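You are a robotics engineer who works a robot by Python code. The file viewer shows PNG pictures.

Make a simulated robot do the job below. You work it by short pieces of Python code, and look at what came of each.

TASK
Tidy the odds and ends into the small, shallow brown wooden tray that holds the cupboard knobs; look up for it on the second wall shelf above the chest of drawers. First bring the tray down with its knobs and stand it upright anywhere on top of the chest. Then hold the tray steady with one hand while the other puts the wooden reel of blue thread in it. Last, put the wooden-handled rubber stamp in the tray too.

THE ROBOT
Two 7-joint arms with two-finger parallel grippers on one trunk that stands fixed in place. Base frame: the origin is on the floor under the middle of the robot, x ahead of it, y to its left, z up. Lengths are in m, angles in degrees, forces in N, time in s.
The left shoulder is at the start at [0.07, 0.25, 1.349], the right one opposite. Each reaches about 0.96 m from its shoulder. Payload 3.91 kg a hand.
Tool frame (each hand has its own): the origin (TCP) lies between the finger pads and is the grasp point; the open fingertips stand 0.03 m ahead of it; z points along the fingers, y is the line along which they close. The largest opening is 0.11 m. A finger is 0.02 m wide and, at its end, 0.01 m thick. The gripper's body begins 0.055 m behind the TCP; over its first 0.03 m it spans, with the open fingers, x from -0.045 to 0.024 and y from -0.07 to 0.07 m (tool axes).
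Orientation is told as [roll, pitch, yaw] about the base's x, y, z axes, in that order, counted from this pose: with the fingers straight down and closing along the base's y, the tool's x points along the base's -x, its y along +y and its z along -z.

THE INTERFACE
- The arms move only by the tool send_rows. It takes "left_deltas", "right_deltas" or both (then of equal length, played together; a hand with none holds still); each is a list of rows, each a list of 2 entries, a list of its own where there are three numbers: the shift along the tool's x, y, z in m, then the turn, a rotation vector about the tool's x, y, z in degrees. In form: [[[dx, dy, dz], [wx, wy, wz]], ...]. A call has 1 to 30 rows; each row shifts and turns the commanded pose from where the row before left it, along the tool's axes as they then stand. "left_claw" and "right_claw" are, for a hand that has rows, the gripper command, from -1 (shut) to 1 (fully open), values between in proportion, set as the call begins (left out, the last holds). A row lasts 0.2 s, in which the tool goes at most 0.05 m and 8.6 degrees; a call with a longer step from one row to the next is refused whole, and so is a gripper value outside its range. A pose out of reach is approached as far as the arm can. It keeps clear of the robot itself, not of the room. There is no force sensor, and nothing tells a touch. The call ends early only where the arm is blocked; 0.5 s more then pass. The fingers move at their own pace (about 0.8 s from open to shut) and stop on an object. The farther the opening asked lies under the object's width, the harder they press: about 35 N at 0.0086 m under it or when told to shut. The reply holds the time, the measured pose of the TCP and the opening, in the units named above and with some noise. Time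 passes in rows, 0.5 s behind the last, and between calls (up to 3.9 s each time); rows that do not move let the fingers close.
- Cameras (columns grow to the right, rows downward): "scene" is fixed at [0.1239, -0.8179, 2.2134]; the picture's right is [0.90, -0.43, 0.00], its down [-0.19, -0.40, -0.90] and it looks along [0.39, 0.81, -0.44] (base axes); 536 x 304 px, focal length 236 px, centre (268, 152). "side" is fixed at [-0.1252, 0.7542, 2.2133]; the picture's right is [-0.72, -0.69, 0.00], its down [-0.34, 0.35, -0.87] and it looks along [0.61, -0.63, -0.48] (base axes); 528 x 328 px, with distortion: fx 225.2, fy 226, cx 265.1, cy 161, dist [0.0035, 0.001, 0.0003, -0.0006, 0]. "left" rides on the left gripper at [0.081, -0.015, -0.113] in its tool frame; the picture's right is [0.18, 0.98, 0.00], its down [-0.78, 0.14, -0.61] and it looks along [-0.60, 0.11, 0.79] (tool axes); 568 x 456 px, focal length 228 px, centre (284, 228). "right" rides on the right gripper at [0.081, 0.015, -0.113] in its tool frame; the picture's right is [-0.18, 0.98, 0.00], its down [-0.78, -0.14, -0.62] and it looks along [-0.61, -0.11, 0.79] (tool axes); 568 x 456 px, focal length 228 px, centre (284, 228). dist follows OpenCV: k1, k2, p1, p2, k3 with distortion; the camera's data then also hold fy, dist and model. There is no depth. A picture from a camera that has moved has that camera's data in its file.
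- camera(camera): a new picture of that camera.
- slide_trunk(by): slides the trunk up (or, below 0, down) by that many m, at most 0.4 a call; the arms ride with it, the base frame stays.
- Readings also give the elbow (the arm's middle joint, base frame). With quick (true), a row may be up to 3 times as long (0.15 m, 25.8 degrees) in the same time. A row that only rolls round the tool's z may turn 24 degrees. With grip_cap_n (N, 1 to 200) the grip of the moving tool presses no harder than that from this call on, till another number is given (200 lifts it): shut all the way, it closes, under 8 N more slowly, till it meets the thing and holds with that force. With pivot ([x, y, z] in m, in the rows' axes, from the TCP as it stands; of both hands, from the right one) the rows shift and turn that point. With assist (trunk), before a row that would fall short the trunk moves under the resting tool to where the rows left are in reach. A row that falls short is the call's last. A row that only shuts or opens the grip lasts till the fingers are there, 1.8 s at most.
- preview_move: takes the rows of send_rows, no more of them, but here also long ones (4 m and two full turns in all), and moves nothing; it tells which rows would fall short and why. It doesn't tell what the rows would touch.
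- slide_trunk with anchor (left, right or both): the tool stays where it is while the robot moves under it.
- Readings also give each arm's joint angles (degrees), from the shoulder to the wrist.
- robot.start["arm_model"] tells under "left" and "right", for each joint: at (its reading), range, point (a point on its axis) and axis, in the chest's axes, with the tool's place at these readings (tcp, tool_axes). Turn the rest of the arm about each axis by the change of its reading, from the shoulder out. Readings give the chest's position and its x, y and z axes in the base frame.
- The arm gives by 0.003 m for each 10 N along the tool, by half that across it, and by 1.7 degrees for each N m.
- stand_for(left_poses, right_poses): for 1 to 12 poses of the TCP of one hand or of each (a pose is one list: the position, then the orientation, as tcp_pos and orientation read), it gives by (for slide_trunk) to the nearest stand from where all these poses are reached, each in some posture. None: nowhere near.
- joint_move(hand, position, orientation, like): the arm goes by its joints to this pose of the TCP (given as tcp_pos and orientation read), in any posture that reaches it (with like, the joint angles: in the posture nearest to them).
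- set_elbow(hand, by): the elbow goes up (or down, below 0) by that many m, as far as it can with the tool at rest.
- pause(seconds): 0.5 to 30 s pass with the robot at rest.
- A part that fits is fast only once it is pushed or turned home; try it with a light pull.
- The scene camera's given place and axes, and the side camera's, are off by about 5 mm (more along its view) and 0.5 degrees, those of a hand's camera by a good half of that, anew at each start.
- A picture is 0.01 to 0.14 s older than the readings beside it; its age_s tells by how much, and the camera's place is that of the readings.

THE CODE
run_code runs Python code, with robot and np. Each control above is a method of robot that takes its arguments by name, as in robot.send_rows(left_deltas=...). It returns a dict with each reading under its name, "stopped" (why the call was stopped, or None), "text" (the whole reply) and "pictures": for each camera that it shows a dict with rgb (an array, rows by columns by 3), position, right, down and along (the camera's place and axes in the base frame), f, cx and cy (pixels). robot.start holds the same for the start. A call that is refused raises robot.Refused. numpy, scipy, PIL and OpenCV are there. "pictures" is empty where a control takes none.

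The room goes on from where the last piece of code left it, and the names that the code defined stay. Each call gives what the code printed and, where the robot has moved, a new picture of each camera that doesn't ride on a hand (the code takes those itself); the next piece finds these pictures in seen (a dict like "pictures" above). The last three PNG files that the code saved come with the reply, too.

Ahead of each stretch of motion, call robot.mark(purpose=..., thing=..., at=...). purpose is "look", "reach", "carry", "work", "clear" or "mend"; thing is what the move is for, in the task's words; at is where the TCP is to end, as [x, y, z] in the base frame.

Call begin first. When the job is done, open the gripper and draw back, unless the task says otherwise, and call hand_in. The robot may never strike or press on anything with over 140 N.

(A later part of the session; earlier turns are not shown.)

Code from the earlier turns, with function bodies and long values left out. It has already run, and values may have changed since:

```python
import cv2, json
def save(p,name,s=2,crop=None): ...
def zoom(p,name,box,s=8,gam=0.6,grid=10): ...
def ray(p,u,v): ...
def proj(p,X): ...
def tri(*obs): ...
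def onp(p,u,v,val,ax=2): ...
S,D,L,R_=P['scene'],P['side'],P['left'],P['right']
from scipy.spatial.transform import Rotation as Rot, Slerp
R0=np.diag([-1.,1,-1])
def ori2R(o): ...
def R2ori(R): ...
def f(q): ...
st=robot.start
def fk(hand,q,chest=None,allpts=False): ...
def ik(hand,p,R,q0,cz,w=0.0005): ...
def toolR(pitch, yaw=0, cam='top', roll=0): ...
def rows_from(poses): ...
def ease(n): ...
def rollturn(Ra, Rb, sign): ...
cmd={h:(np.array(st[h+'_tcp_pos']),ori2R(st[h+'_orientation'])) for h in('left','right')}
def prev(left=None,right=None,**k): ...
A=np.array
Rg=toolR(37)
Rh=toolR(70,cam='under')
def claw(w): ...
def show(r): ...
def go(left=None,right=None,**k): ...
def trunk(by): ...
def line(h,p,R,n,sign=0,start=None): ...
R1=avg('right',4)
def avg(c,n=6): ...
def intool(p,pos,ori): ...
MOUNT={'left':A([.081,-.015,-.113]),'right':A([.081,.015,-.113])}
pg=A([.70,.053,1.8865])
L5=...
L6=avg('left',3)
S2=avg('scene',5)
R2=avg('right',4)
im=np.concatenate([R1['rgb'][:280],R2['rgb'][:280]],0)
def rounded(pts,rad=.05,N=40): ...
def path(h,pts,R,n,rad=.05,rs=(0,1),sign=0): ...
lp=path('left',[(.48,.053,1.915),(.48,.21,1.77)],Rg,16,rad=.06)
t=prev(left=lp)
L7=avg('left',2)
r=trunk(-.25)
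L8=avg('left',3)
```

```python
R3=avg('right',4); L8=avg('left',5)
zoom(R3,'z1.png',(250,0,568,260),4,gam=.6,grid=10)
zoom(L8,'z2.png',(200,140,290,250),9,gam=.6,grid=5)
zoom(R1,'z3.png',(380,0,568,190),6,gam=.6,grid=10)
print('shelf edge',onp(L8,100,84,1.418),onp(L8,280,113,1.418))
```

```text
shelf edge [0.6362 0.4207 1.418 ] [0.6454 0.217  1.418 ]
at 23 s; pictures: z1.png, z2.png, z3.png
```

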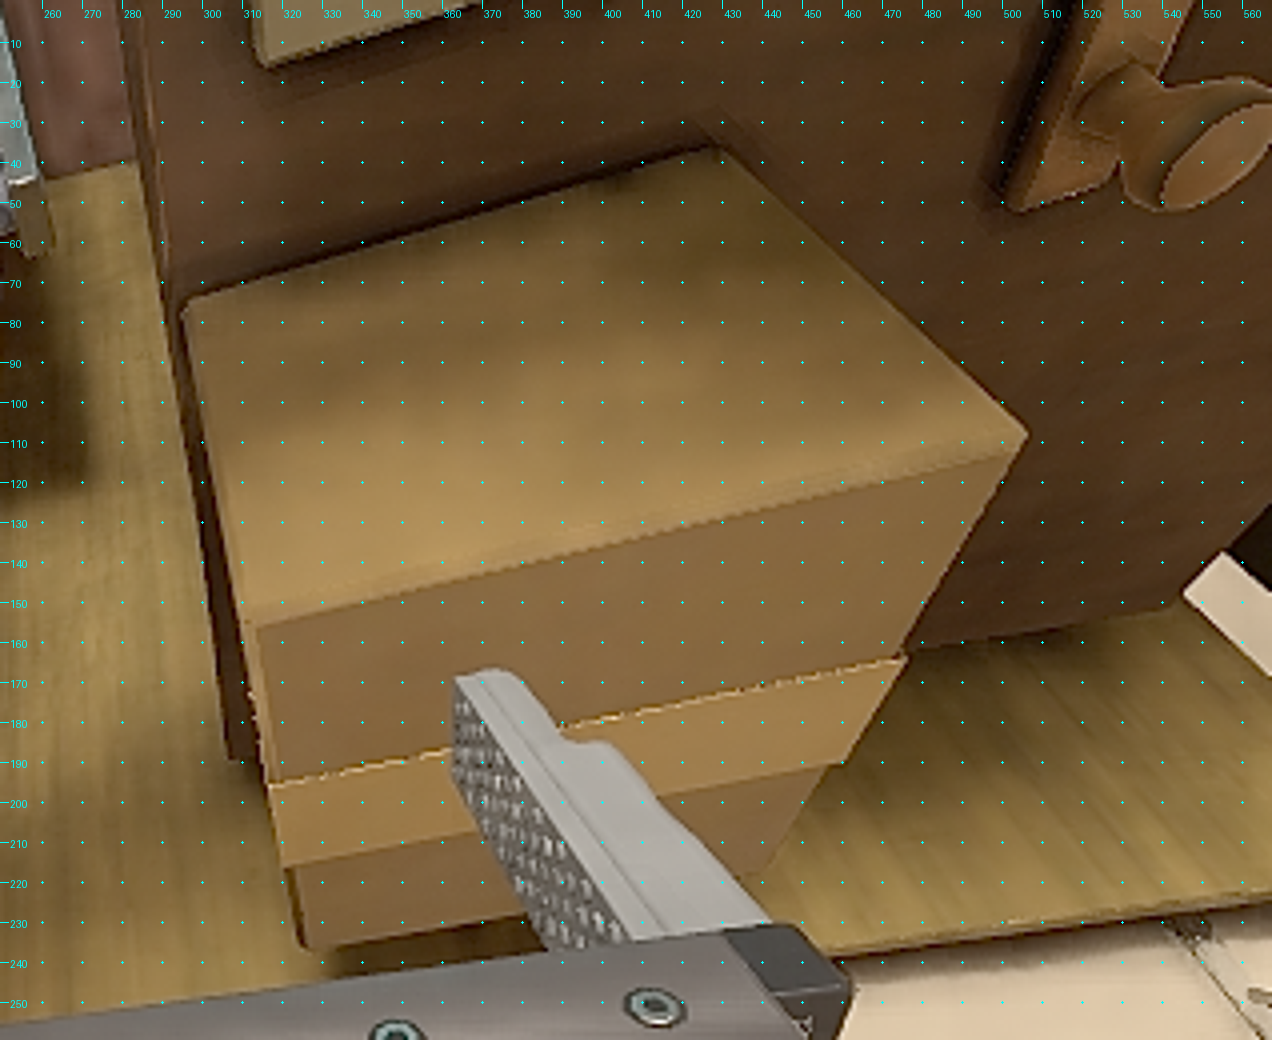

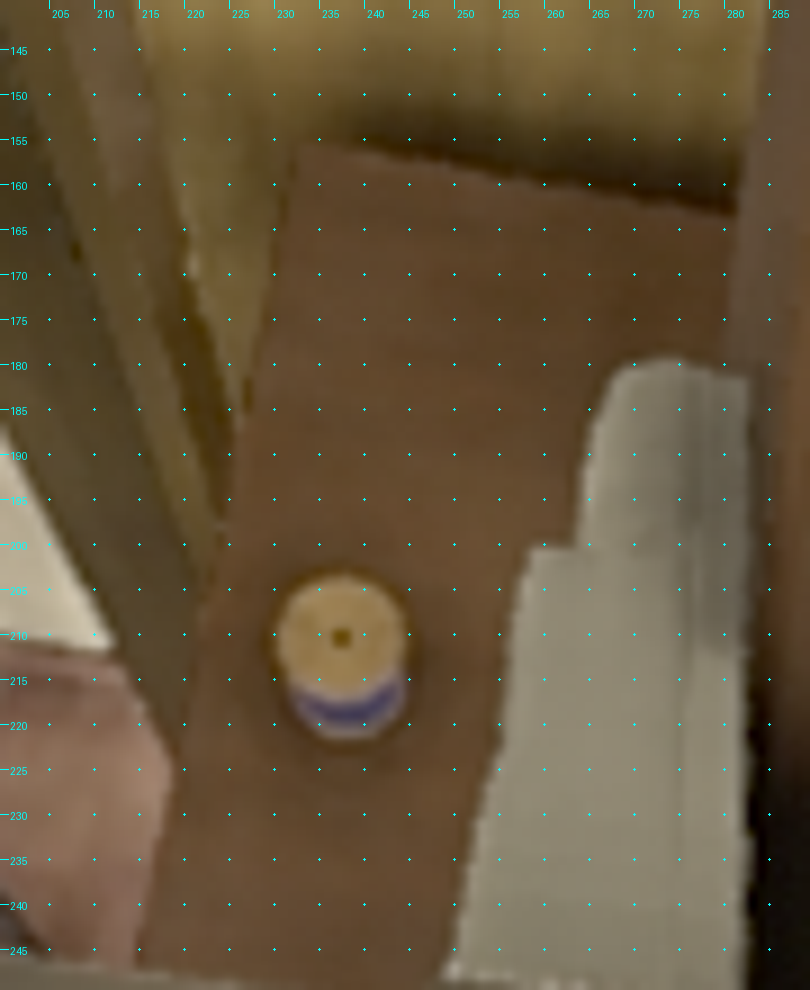

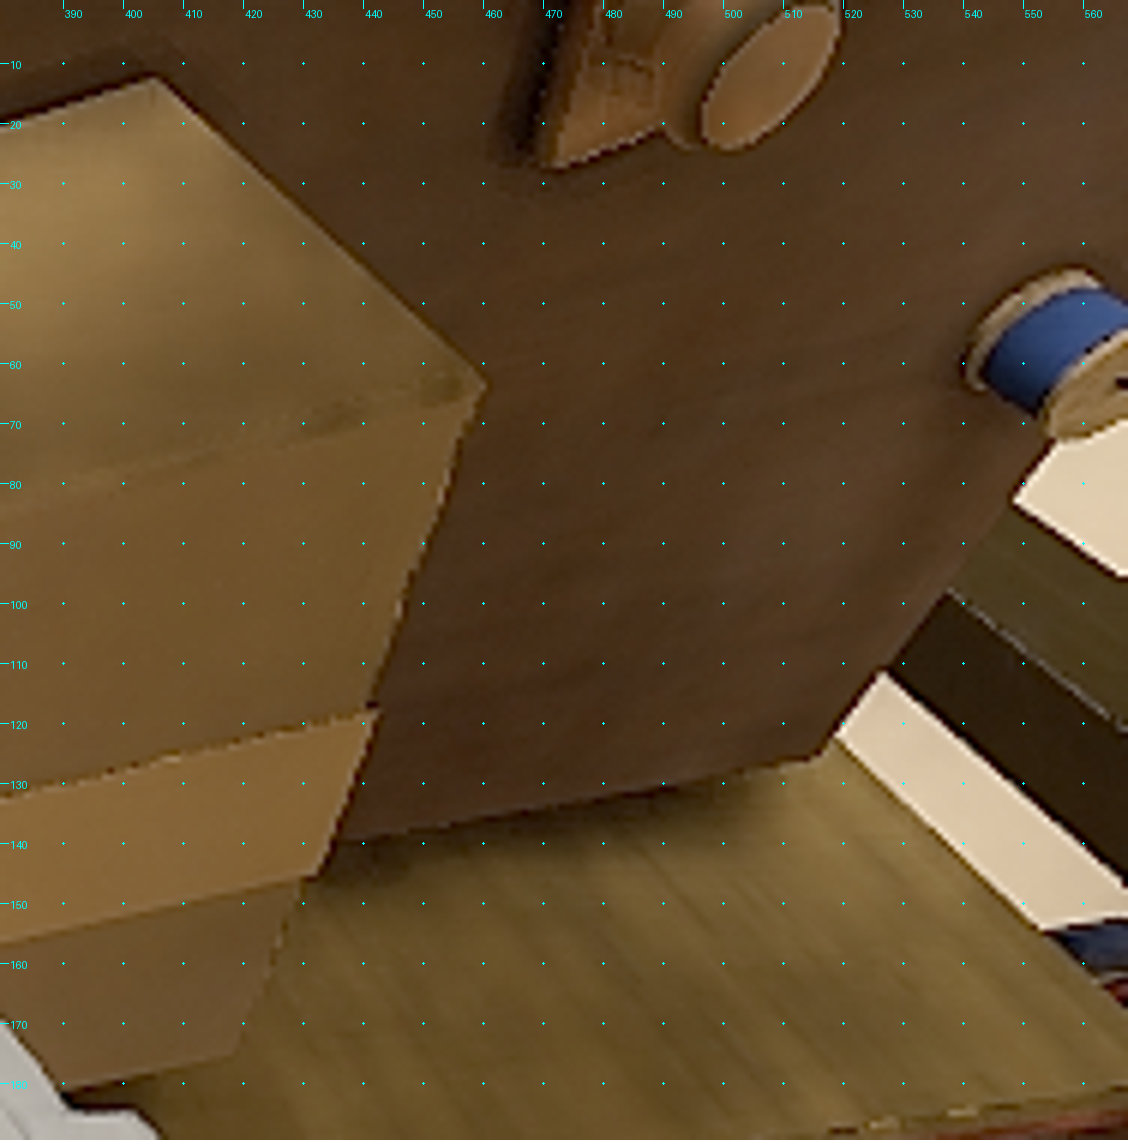

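```python
print('reel top',tri((L,287.5,140.5),(R_,499.2,73),(L8,237.5,210.3),(R1,567,63)))
print('reel top L',tri((L,287.5,140.5),(L8,237.5,210.3)), 'R',tri((R_,499.2,73),(R1,567,63)))
print('chest BL',tri((L,290.5,185),(R_,478,150),(L8,232.5,155),(R1,516,125.5),(R3,542,151)))
print('chest BL R',tri((R_,478,150),(R1,516,125.5),(R3,542,151)))
print('stamp corner',tri((R_,389.7,42.3),(R1,472,27.5),(R3,504.5,52)),tri((R_,389.7,42.3),(R1,472,27.5),(R3,504.5,52),(L,224,95)))
print('stamp top',tri((R_,411.8,11.7),(R1,508,12.3),(R3,555,37.5)),tri((R_,411.8,11.7),(R1,508,12.3),(R3,555,37.5),(L,223.3,83.5)))
print('carton FLb',tri((R1,405.5,12.5),(R3,428.5,35.5),(L,182,67)))
print('carton FLt',tri((R1,460.5,63.5),(R3,506.5,108),(R_,350,19)))
print('tape',tri((R1,442.5,117.5),(R3,476,163.5),(R_,355.5,88.5)),tri((R1,432.5,145),(R3,460,190),(R_,357.5,126)))
print('plank BR',tri((R3,316,16),(R_,231,10)))
print('chest right edge',onp(R3,306,189,1.083),onp(R3,285,10,1.083))
```

```text
reel top (array([0.6052, 0.2806, 1.1282]), [0.0067, 0.0013, 0.004, 0.0031])
reel top L (array([0.6358, 0.2899, 1.0228]), [0.0048, 0.0048]) R (array([0.6051, 0.2751, 1.1342]), [0.0, 0.0])
chest BL (array([0.7712, 0.3222, 1.087 ]), [0.01, 0.0014, 0.0042, 0.0034, 0.0019])
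chest BL R (array([0.7712, 0.319 , 1.0902]), [0.0004, 0.001, 0.0007])
stamp corner (array([0.5258, 0.0868, 1.1041]), [0.0008, 0.0012, 0.0011]) (array([0.5256, 0.0904, 1.0989]), [0.0025, 0.0032, 0.0016, 0.0057])
stamp top (array([0.493 , 0.096 , 1.1571]), [0.0006, 0.0018, 0.0013]) (array([0.492 , 0.0992, 1.153 ]), [0.0012, 0.0043, 0.0016, 0.0063])
carton FLb (array([ 0.486 , -0.0234,  1.0847]), [0.0053, 0.0039, 0.0091])
carton FLt (array([ 0.4891, -0.0231,  1.2737]), [0.0015, 0.0011, 0.0007])
tape (array([ 0.5606, -0.0168,  1.2766]), [0.0012, 0.0008, 0.0008]) (array([ 0.609 , -0.0142,  1.2786]), [0.0013, 0.0009, 0.0012])
plank BR (array([ 0.4343, -0.1841,  1.0949]), [0.0015, 0.0015])
chest right edge [ 0.7771 -0.2263  1.083 ] [ 0.4251 -0.2236  1.083 ]
at 23 s; pictures: none, as the robot has not moved
```

```python
print('bracket',tri((R3,548,233),(R1,522,202.5)))
Rc=toolR(37)
lp=path('left',[(.48,.238,1.29),(.593,.238,1.245),(.593,.238,1.172)],Rc,17,rad=[.07,.03])
for p,_ in lp: print(p.round(3))
t=prev(left=lp); print(t)
assert t.startswith('every')
robot.mark(purpose='carry',thing='brown wooden tray with the cupboard knobs',at=[.593,.238,1.141])
r=go(left=lp)
L9=avg('left',4); zoom(L9,'z1.png',(0,0,568,456),2,gam=.7,grid=20)
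R4=avg('right',4); zoom(R4,'z2.png',(380,0,568,190),6,gam=.6,grid=10)
D2=avg('side',5); zoom(D2,'z3.png',(195,200,330,328),8)
```

```text
bracket (array([0.921 , 0.3526, 1.229 ]), [0.0017, 0.0017])
[0.48  0.211 1.512]
[0.48  0.213 1.496]
[0.48  0.216 1.47 ]
[0.48  0.219 1.442]
[0.48  0.223 1.415]
[0.48  0.226 1.388]
[0.48  0.229 1.36 ]
[0.482 0.233 1.333]
[0.491 0.235 1.307]
[0.508 0.237 1.285]
[0.531 0.238 1.27 ]
[0.556 0.238 1.26 ]
[0.58  0.238 1.247]
[0.593 0.238 1.223]
[0.593 0.238 1.197]
[0.593 0.238 1.18 ]
[0.593 0.238 1.172]
every row is in reach
{'stopped': None, 'time': 27.2, 'left_tcp_pos': [0.5899, 0.2387, 1.1722], 'left_orientation': [0.3, 52.6, -179.8], 'left_width': 0.0079, 'left_joint angles': [117.2, 55.8, -115.1, 129.2, -133.7, 66.7, 86.3], 'left_elbow': [0.2884, 0.5706, 1.3533], 'right_tcp_pos': [0.4385, -0.2478, 1.401], 'right_orientation': [0.2, -19.9, 0.1], 'right_width': 0.11, 'right_joint angles': [138.1, 54.5, -90.5, 115.9, -65.2, 102.5, -115.9], 'right_elbow': [0.2364, -0.5669, 1.4371], "left joints allow a turn about the tool's z of": [270.0, -100.0], 'trunk travel left (down, up)': [-0.684, 0.256], 'chest position': [0.0036, 0.001, 1.2544]}
at 27 s; pictures: scene, side, z1.png, z2.png, z3.png
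```

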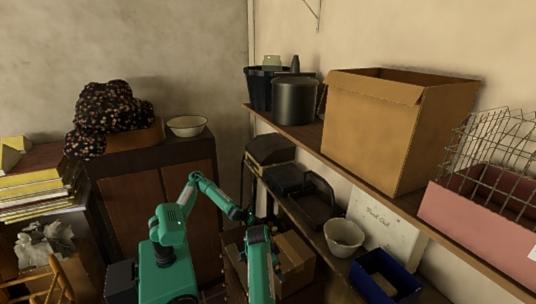

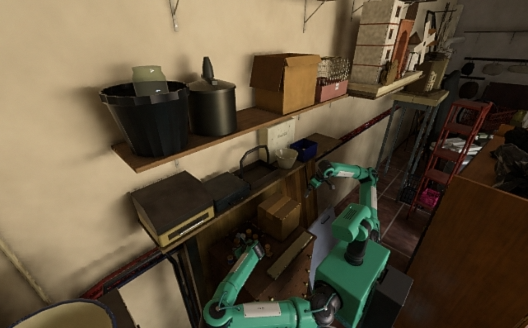

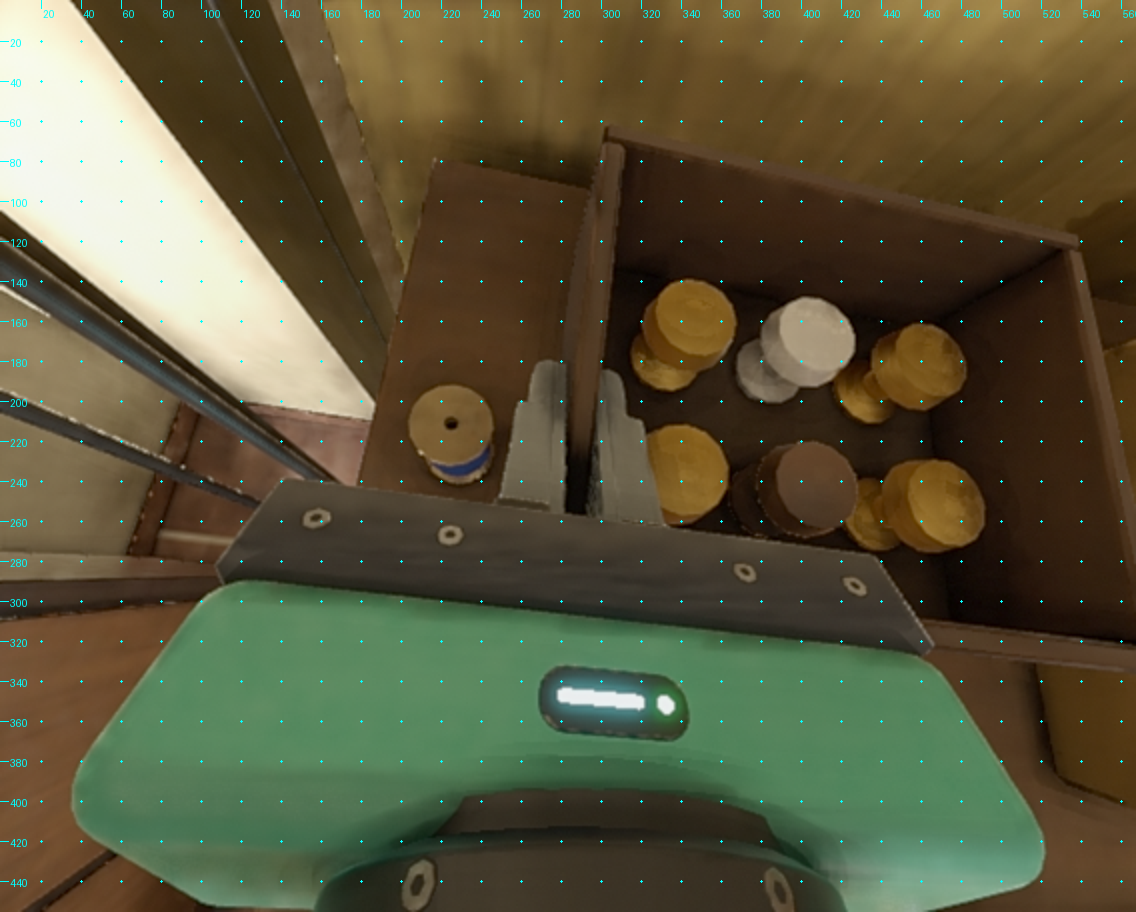

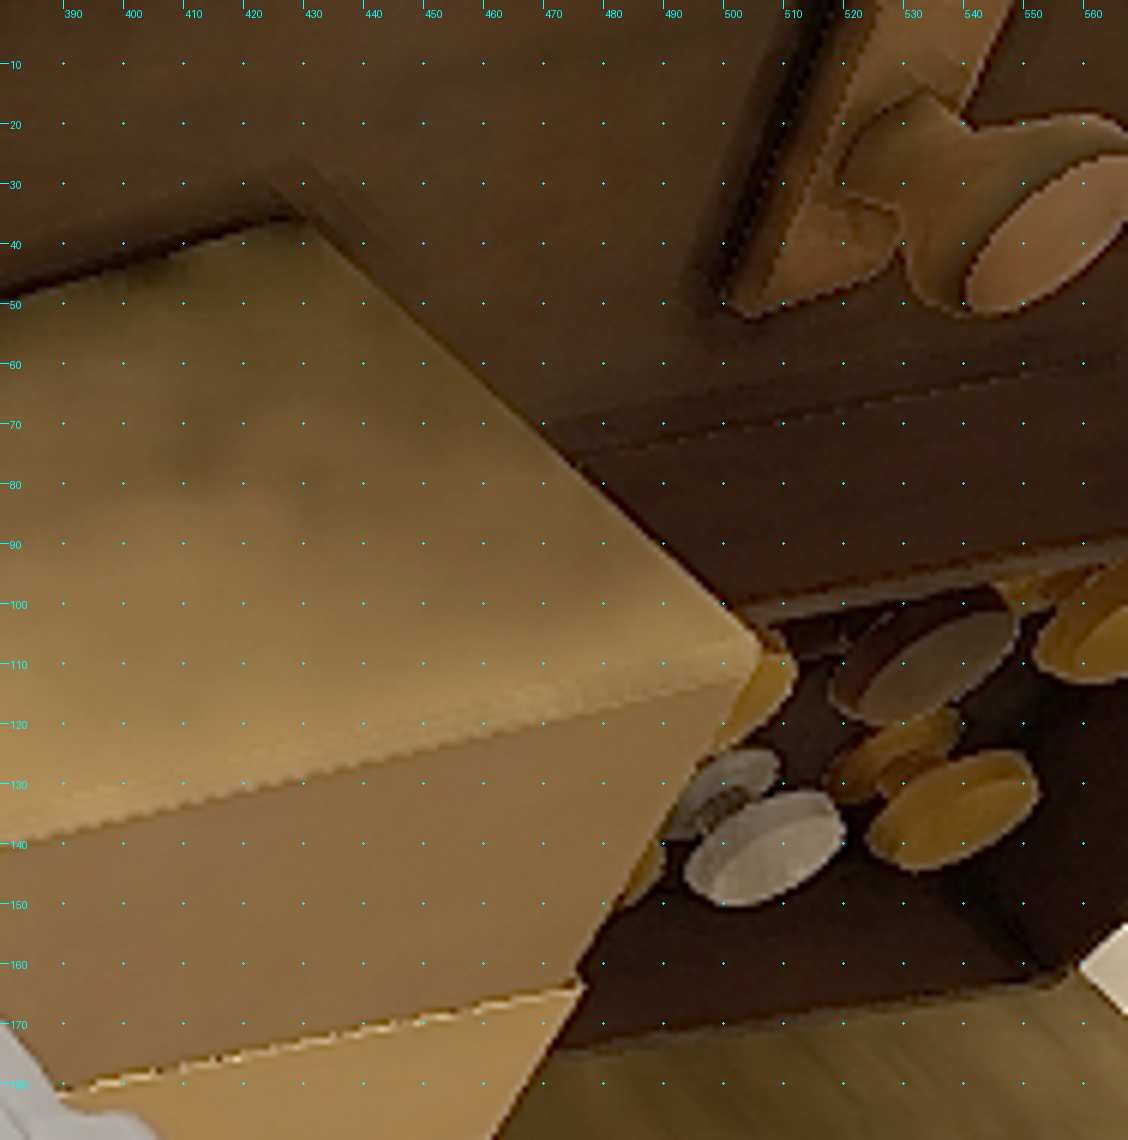

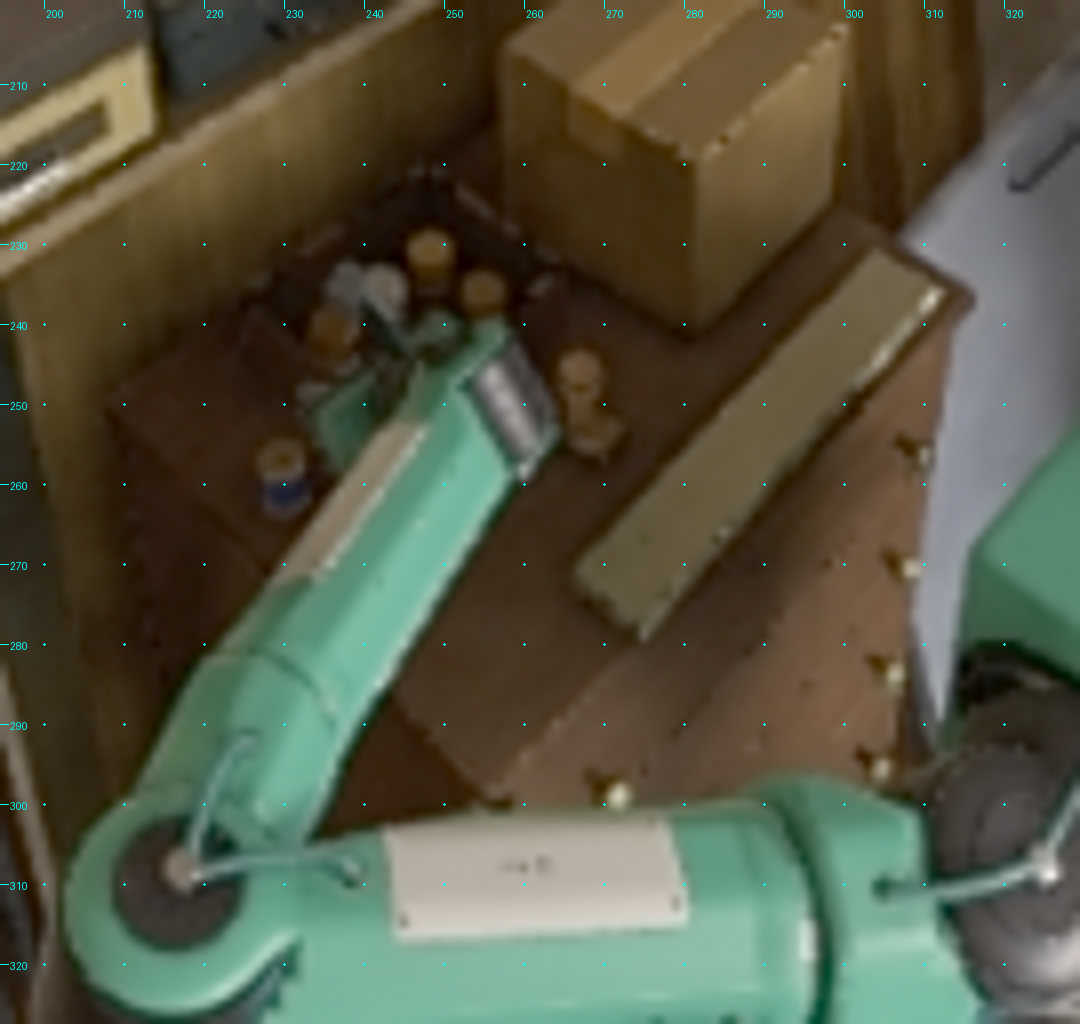

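```python
zoom(L9,'z1.png',(190,170,290,260),10,gam=.6,grid=5)
print('reel top',tri((L8,237.5,210.3),(L9,224.7,211)),tri((L8,237.5,210.3),(L9,224.7,211),(R_,499.2,73),(R1,567,63)))
print('chest BL',tri((L8,232.5,155),(L9,217,78.5)),tri((L8,232.5,155),(L9,217,78.5),(R_,478,150),(R1,516,125.5)))
for z in (1.12,1.125,1.13,1.135):
    a,b=onp(L9,203.5,211,z),onp(L9,246,213,z); print(z,onp(L9,224.7,211,z),np.linalg.norm(a-b),np.linalg.norm(onp(L8,230.2,210.3,z)-onp(L8,244.6,210.3,z)))
print('tcp by camera',L9['position']-ori2R(r['left_orientation'])@MOUNT['left'])
print('tray corner BL top', onp(L9,303,62.5,1.172+.012), 'white knob',tri((L9,407,169),(R4,508,143)))
```

```text
reel top (array([0.5867, 0.2708, 1.186 ]), [0.0006, 0.0006]) (array([0.6048, 0.2774, 1.1318]), [0.0011, 0.0026, 0.0008, 0.0015])
chest BL (array([0.7733, 0.3202, 1.086 ]), [0.0016, 0.0016]) (array([0.7715, 0.3195, 1.0894]), [0.0015, 0.0021, 0.0003, 0.0014])
1.12 [0.6064 0.2808 1.12  ] 0.03459841036810794 0.03411421990900569
1.125 [0.6049 0.28   1.125 ] 0.03359345174286202 0.0338178946713127
1.13 [0.6033 0.2792 1.13  ] 0.032687918257362274 0.0335059696173682
1.135 [0.6018 0.2785 1.135 ] 0.0317823850583936 0.033194125986385
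tcp by camera [0.58986196 0.23665004 1.17336759]
tray corner BL top [0.7021 0.237  1.184 ] white knob (array([0.6538, 0.1402, 1.1577]), [0.0017, 0.0017])
at 27 s; pictures: z1.png
```

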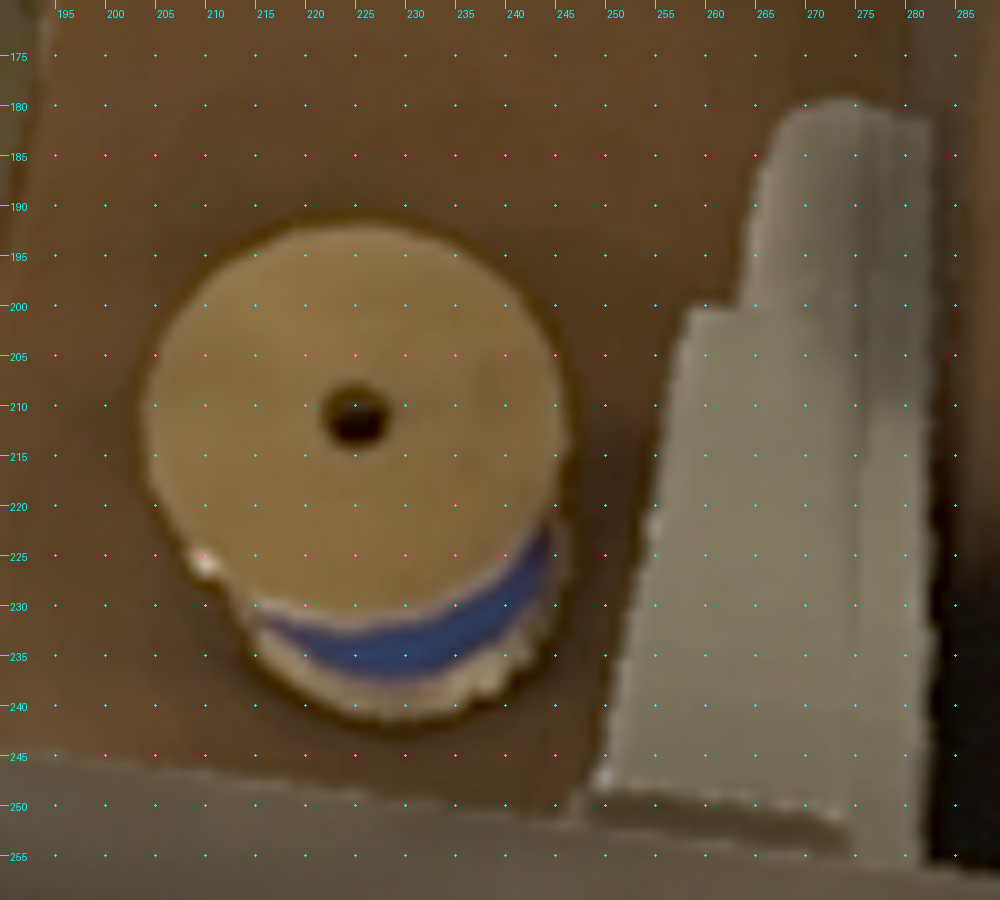

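```python
lp=line('left',[.594,.236,1.141],Rc,5)
r=go(left=lp)
L10=avg('left',4); zoom(L10,'z1.png',(180,40,568,340),3,gam=.6,grid=20)
for nm,Q in (('hanging',L9),('on shelf',L5)):
    print(nm,[np.round(cv2.phaseCorrelate(Q['rgb'][a:b,c:d,0].copy(),L10['rgb'][a:b,c:d,0].copy())[0],2) for a,b,c,d in((130,200,315,375),(150,215,415,490),(222,282,420,500))])
print('tcp by camera',L10['position']-ori2R(r['left_orientation'])@MOUNT['left'])
```

```text
{'stopped': None, 'time': 28.4, 'left_tcp_pos': [0.5922, 0.2352, 1.1456], 'left_orientation': [0.6, 53.1, -179.6], 'left_width': 0.0078, 'left_joint angles': [113.1, 55.5, -115.5, 129.3, -139.0, 66.4, 89.0], 'left_elbow': [0.2961, 0.5685, 1.3418], 'right_tcp_pos': [0.4362, -0.2469, 1.4024], 'right_orientation': [0.1, -20.0, 0.0], 'right_width': 0.11, 'right_joint angles': [138.1, 54.5, -90.5, 115.9, -65.2, 102.5, -115.9], 'right_elbow': [0.2364, -0.5669, 1.4371], "left joints allow a turn about the tool's z of": [280.0, -140.0], 'trunk travel left (down, up)': [-0.689, 0.251], 'chest position': [0.0036, 0.0003, 1.2538]}
hanging [array([-0.02,  0.04]), array([0.47, 0.02]), array([ 0.14, -0.02])]
on shelf [array([-0. ,  0.6]), array([-0.22,  0.97]), array([-0.92,  0.71])]
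tcp by camera [0.59101172 0.23420832 1.14577609]
at 28 s; pictures: scene, side, z1.png
```

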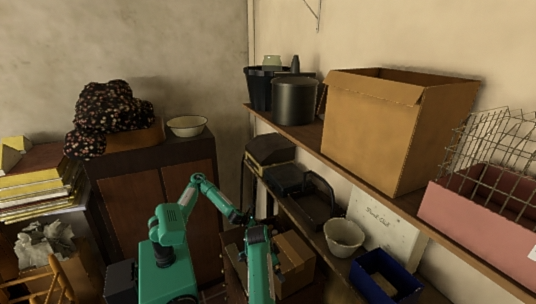

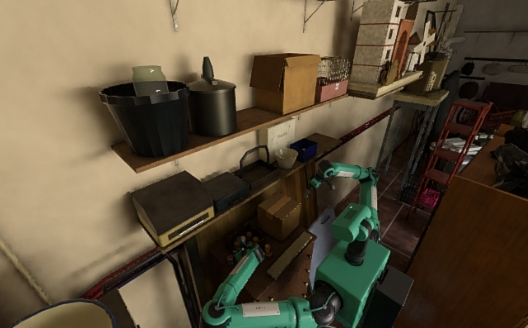

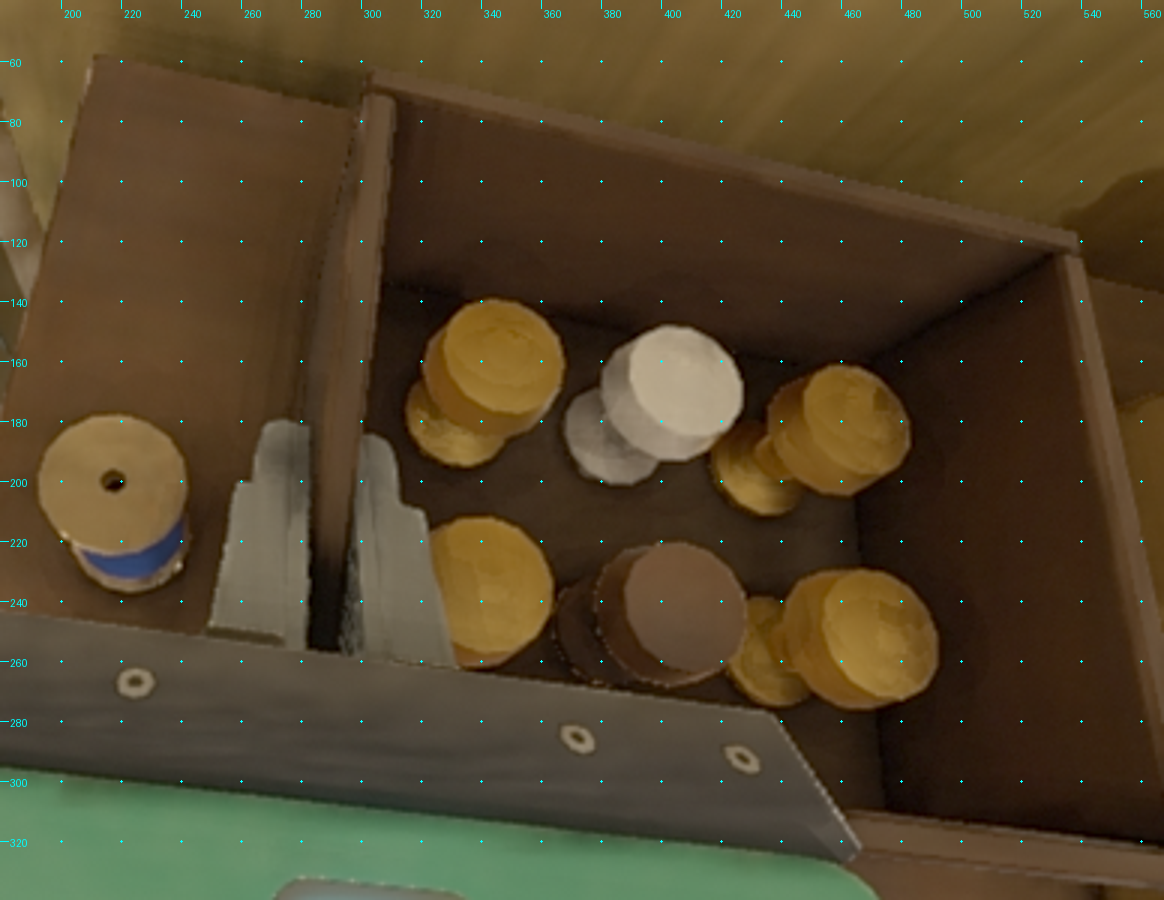

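```python
rd=r
pv=robot.preview_move(right_deltas=[[[0,0,.01],[0,0,0]]]); print({k:v for k,v in pv.items() if k!='pictures'})
def jac(h,q):
    p0,R0_=fk(h,q); J=np.zeros((6,7))
    for i in range(7):
        d=np.zeros(7);d[i]=.05;p,R=fk(h,q+d); J[:3,i]=(p-p0)/np.radians(.05); J[3:,i]=Rot.from_matrix(R@R0_.T).as_rotvec()/np.radians(.05)
    return J
def track(h,q,poses,cz,W=np.ones(7),sub=2):
    q=A(q,float); c=[.004,0,cz]; out=[]
    for p,R in poses:
        for it in range(4):
            a,b=fk(h,q,c); e=np.r_[p-a,Rot.from_matrix(R@b.T).as_rotvec()]
            J=jac(h,q)/W; q=q+np.degrees(np.linalg.pinv(J)@e/W)
        out.append(q.copy())
    return out
# test of the posture rule on moves already made
c0=dict(cmd)
cmd['left']=(A([.48,.21,1.52]),Rg); tp=path('left',[(.48,.238,1.29),(.593,.238,1.245),(.593,.238,1.172)],Rc,17,rad=[.07,.03])
q=track('left',[150.3,48.1,-94.3,112.2,-84.9,89.2,64.1],tp,1.253)[-1]; print(q.round(1),fk('left',q,[.004,0,1.253],True)[2][3],'actual 117.2 55.8 -115.1 129.2 -133.7 66.7 86.3 elbow .288 .571 1.353')
cmd['right']=(A(st['right_tcp_pos']),R0); tp=line('right',[.44,-.25,1.50],Rh,12)
q=track('right',st['right_joint angles'],tp,1.3495)[-1]; print(q.round(1),'actual 137.6 54.3 -89.5 115.3 -65.2 103.2 -115.9')
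cmd.update(c0)
for ph in (70,78):
  for cz in (1.253,1.35):
    cmd['right']=(c0['right'][0]+[0,0,cz-1.253],c0['right'][1])
    tp=path('right',[(.50,.053,1.36),(.59,.053,1.22),(.612,.053,1.152)],toolR(ph,cam='under'),18,rad=.06)
    q=track('right',rd['right_joint angles'],tp,cz)[-1]; pts=fk('right',q,[.004,0,cz],True)[2]; print(ph,cz,q.round(0),pts[3].round(3),pts[5].round(3))
cmd.update(c0)
```

```text
{'stopped': None, 'text': 'every row is in reach', 'every row is in reach': ''}
[ 117.1   55.3 -116.   128.2 -134.2   65.8   86.4] [0.28889156 0.56824719 1.35738655] actual 117.2 55.8 -115.1 129.2 -133.7 66.7 86.3 elbow .288 .571 1.353
[ 126.3   53.5  -76.9  114.9  -69.1  109.1 -113.9] actual 137.6 54.3 -89.5 115.3 -65.2 103.2 -115.9
70 1.253 [ 113.    9. -107.   90.  -87.   73.  -99.] [ 0.438 -0.293  1.405] [0.547 0.053 1.331]
70 1.35 [ 106.    8. -112.   92.  -95.   67.  -94.] [ 0.455 -0.285  1.451] [0.547 0.053 1.331]
78 1.253 [ 111.    8. -106.   85.  -79.   77. -106.] [ 0.442 -0.289  1.394] [0.572 0.053 1.338]
78 1.35 [ 104.    8. -110.   87.  -87.   70. -102.] [ 0.458 -0.284  1.441] [0.572 0.053 1.338]
at 28 s; pictures: scene, side
```

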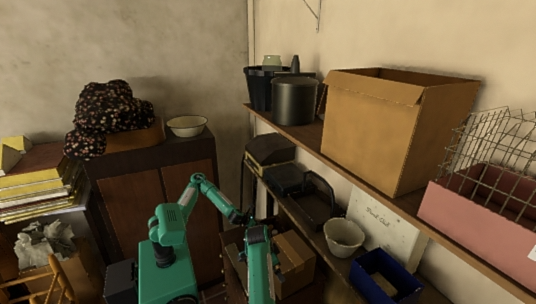

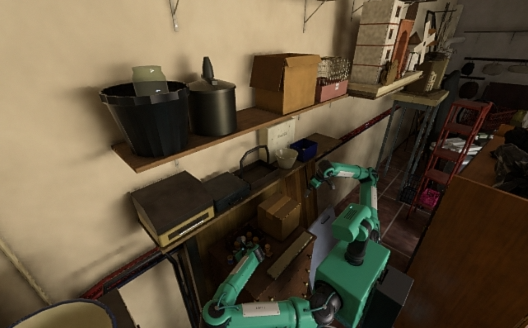

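```python
robot.mark(purpose='clear',thing='brown wooden tray, now standing on the chest',at=[.56,.236,1.20])
pa=A([.594,.236,1.1455]); pb=A([.56,.236,1.202])
lp=[(pa,Rc)]*2+[(pa+(pb-pa)*s_,Rc) for s_ in (.15,.5,.85,1)]
r=go(left=lp,left_claw=claw(.018))
assert r['stopped'] is None
L11=avg('left',4)
Rr=toolR(60,-45); Rh=toolR(72,cam='under')
flange=A([.6045,.2815,1.131]); gr=flange-.023*Rr[:,2]; pre=gr-.05*Rr[:,2]
lp=line('left',pre,Rr,11)
rp=path('right',[(.50,.054,1.37),(.592,.054,1.225)],Rh,16,rad=.07)
lp+=[lp[-1]]*(len(rp)-len(lp))
# clearance of the right hand's points from the carton
def handpts(p,R,w,h):
    sy=1 if h=='right' else -1
    P_=[[x,y,z] for x in(-.045,.024) for y in(-.056,.056) for z in(-.055,-.11)]+[[x,y,.03] for x in(-.01,.01) for y in(-w/2-.01,w/2+.01)]
    P_+=[[.081+a,sy*.015+b,-.113+c] for a in(-.022,.025) for b in(-.022,.022) for c in(-.035,.015)]
    return A(P_)@R.T+p
def boxd(P_,lo,hi): return np.linalg.norm(np.maximum(0,np.maximum(A(lo)-P_,P_-A(hi))),axis=1).min()
CART=([.487,-.23,1.09],[.70,-.012,1.279]); SHELF=([.63,-1,1.395],[.9,.6,1.6])
qs=track('right',r['right_joint angles'],rp,1.253)
for (p,R),q in zip(rp,qs):
    pts=fk('right',q,[.004,0,1.253],True)[2]; fa=np.linspace(pts[3],pts[5],20)
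    hp=handpts(p,R,.06,'right'); print(p.round(3),round(boxd(hp,*CART),3),round(boxd(fa,*CART)-.045,3),round(min(boxd(hp,*SHELF),boxd(fa,*SHELF)-.045),3))
t=prev(left=lp,right=rp); print(t)
zoom(L11,'z1.png',(150,40,568,340),3,gam=.6,grid=20)
```

```text
{'stopped': None, 'time': 30.1, 'left_tcp_pos': [0.5572, 0.2354, 1.2019], 'left_orientation': [0.2, 52.6, -179.8], 'left_width': 0.0178, 'left_joint angles': [121.2, 57.8, -112.8, 134.0, -128.7, 70.6, 85.5], 'left_elbow': [0.2669, 0.5772, 1.3639], 'right_tcp_pos': [0.4392, -0.2479, 1.4014], 'right_orientation': [0.1, -19.9, 0.0], 'right_width': 0.11, 'right_joint angles': [138.0, 54.5, -90.5, 115.9, -65.3, 102.4, -115.9], 'right_elbow': [0.2357, -0.5632, 1.4414], "left joints allow a turn about the tool's z of": [270.0, -90.0], 'trunk travel left (down, up)': [-0.689, 0.251], 'chest position': [0.004, 0.0005, 1.2539]}
[ 0.442 -0.24   1.399] 0.099 0.268 0.165
[ 0.446 -0.22   1.397] 0.095 0.262 0.16
[ 0.452 -0.187  1.394] 0.09 0.254 0.154
[ 0.459 -0.155  1.391] 0.085 0.247 0.147
[ 0.465 -0.122  1.387] 0.08 0.241 0.141
[ 0.472 -0.09   1.384] 0.075 0.236 0.134
[ 0.478 -0.057  1.381] 0.071 0.232 0.127
[ 0.485 -0.024  1.378] 0.067 0.228 0.121
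[0.492 0.008 1.373] 0.062 0.223 0.113
[0.505 0.035 1.359] 0.049 0.212 0.1
[0.522 0.05  1.335] 0.033 0.191 0.083
[0.54  0.054 1.307] 0.026 0.164 0.068
[0.558 0.054 1.279] 0.026 0.137 0.064
[0.575 0.054 1.251] 0.02 0.112 0.053
[0.587 0.054 1.233] 0.01 0.095 0.055
[0.592 0.054 1.225] 0.01 0.087 0.052
every row is in reach
at 30 s; pictures: scene, side, z1.png
```

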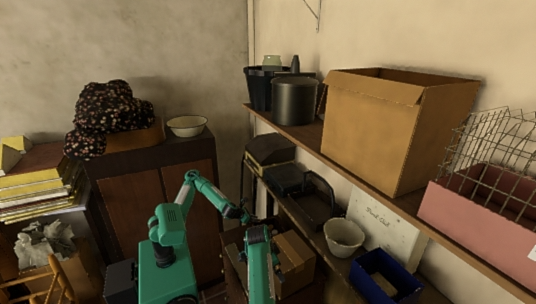

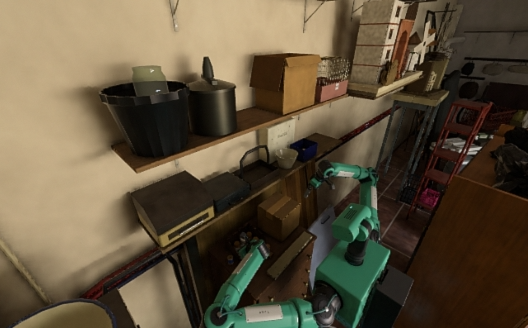

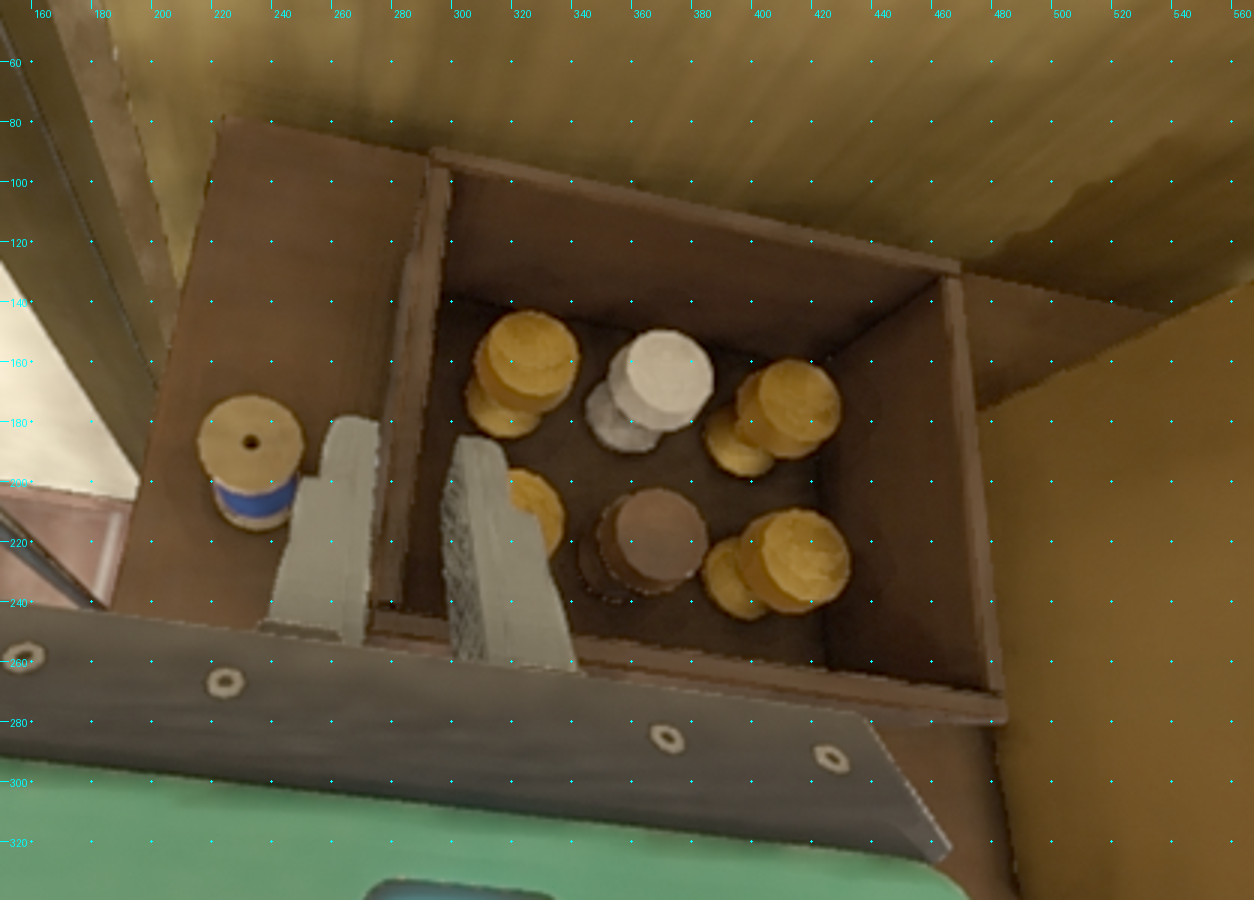

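```python
zr=1.16
print('tray',[onp(L11,*uv,zr)[:2] for uv in[(293.5,89),(469.5,127),(485,280),(272,250)]])
print('right wall',[onp(L11,*uv,zr)[:2] for uv in[(467,140),(481,265)]])
print('carton base',[onp(L11,*uv,1.09)[:2] for uv in[(475,176),(482,282),(488,335)]])
print('reel',tri((L9,224.7,211),(L10,217.3,199.7),(L11,233.2,186.8)),[onp(Q,*uv,1.133) for Q,uv in((L9,(224.7,211)),(L10,(217.3,199.7)),(L11,(233.2,186.8)))])
rp=path('right',[(.50,.058,1.37),(.59,.058,1.235)],Rh,16,rad=.07)
t=prev(left=lp,right=rp); assert t.startswith('every')
robot.mark(purpose='reach',thing='tray wall (right hand, to steady it) and reel of blue thread (left hand)',at=[.612,.054,1.155])
r=go(left=lp,right=rp,left_claw=claw(.048),right_claw=claw(.022))
L12=avg('left',4); R5=avg('right',4)
zoom(L12,'z1.png',(100,40,500,340),3,gam=.6,grid=20); zoom(R5,'z2.png',(100,0,568,340),3,gam=.6,grid=20)
```

```text
tray [array([0.7016, 0.2339]), array([0.7017, 0.0444]), array([0.5432, 0.0475]), array([0.5449, 0.2356])]
right wall [array([0.6847, 0.0492]), array([0.556 , 0.0498])]
carton base [array([ 0.6951, -0.0367]), array([ 0.5508, -0.0285]), array([ 0.4913, -0.0284])]
reel (array([0.598 , 0.2759, 1.1462]), [0.0009, 0.0004, 0.0008]) [array([0.6024, 0.2788, 1.133 ]), array([0.6024, 0.2784, 1.133 ]), array([0.6037, 0.2769, 1.133 ])]
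{'stopped': None, 'time': 34.6, 'left_tcp_pos': [0.576, 0.3058, 1.1948], 'left_orientation': [0.4, 30.1, 135.2], 'left_width': 0.0478, 'left_joint angles': [121.5, 66.9, -111.6, 112.0, -74.8, 62.5, -2.2], 'left_elbow': [0.2222, 0.6095, 1.337], 'right_tcp_pos': [0.5879, 0.0578, 1.2381], 'right_orientation': [-0.1, -18.3, 0.1], 'right_width': 0.0215, 'right_joint angles': [119.4, 9.7, -101.6, 90.2, -79.0, 80.3, -101.7], 'right_elbow': [0.4193, -0.2978, 1.4467], "left joints allow a turn about the tool's z of": [170.0, -180.0], "right joints allow a turn about the tool's z of": [300.0, -70.0], 'trunk travel left (down, up)': [-0.689, 0.251], 'chest position': [0.0047, 0.0008, 1.253]}
at 35 s; pictures: scene, side, z1.png, z2.png
```

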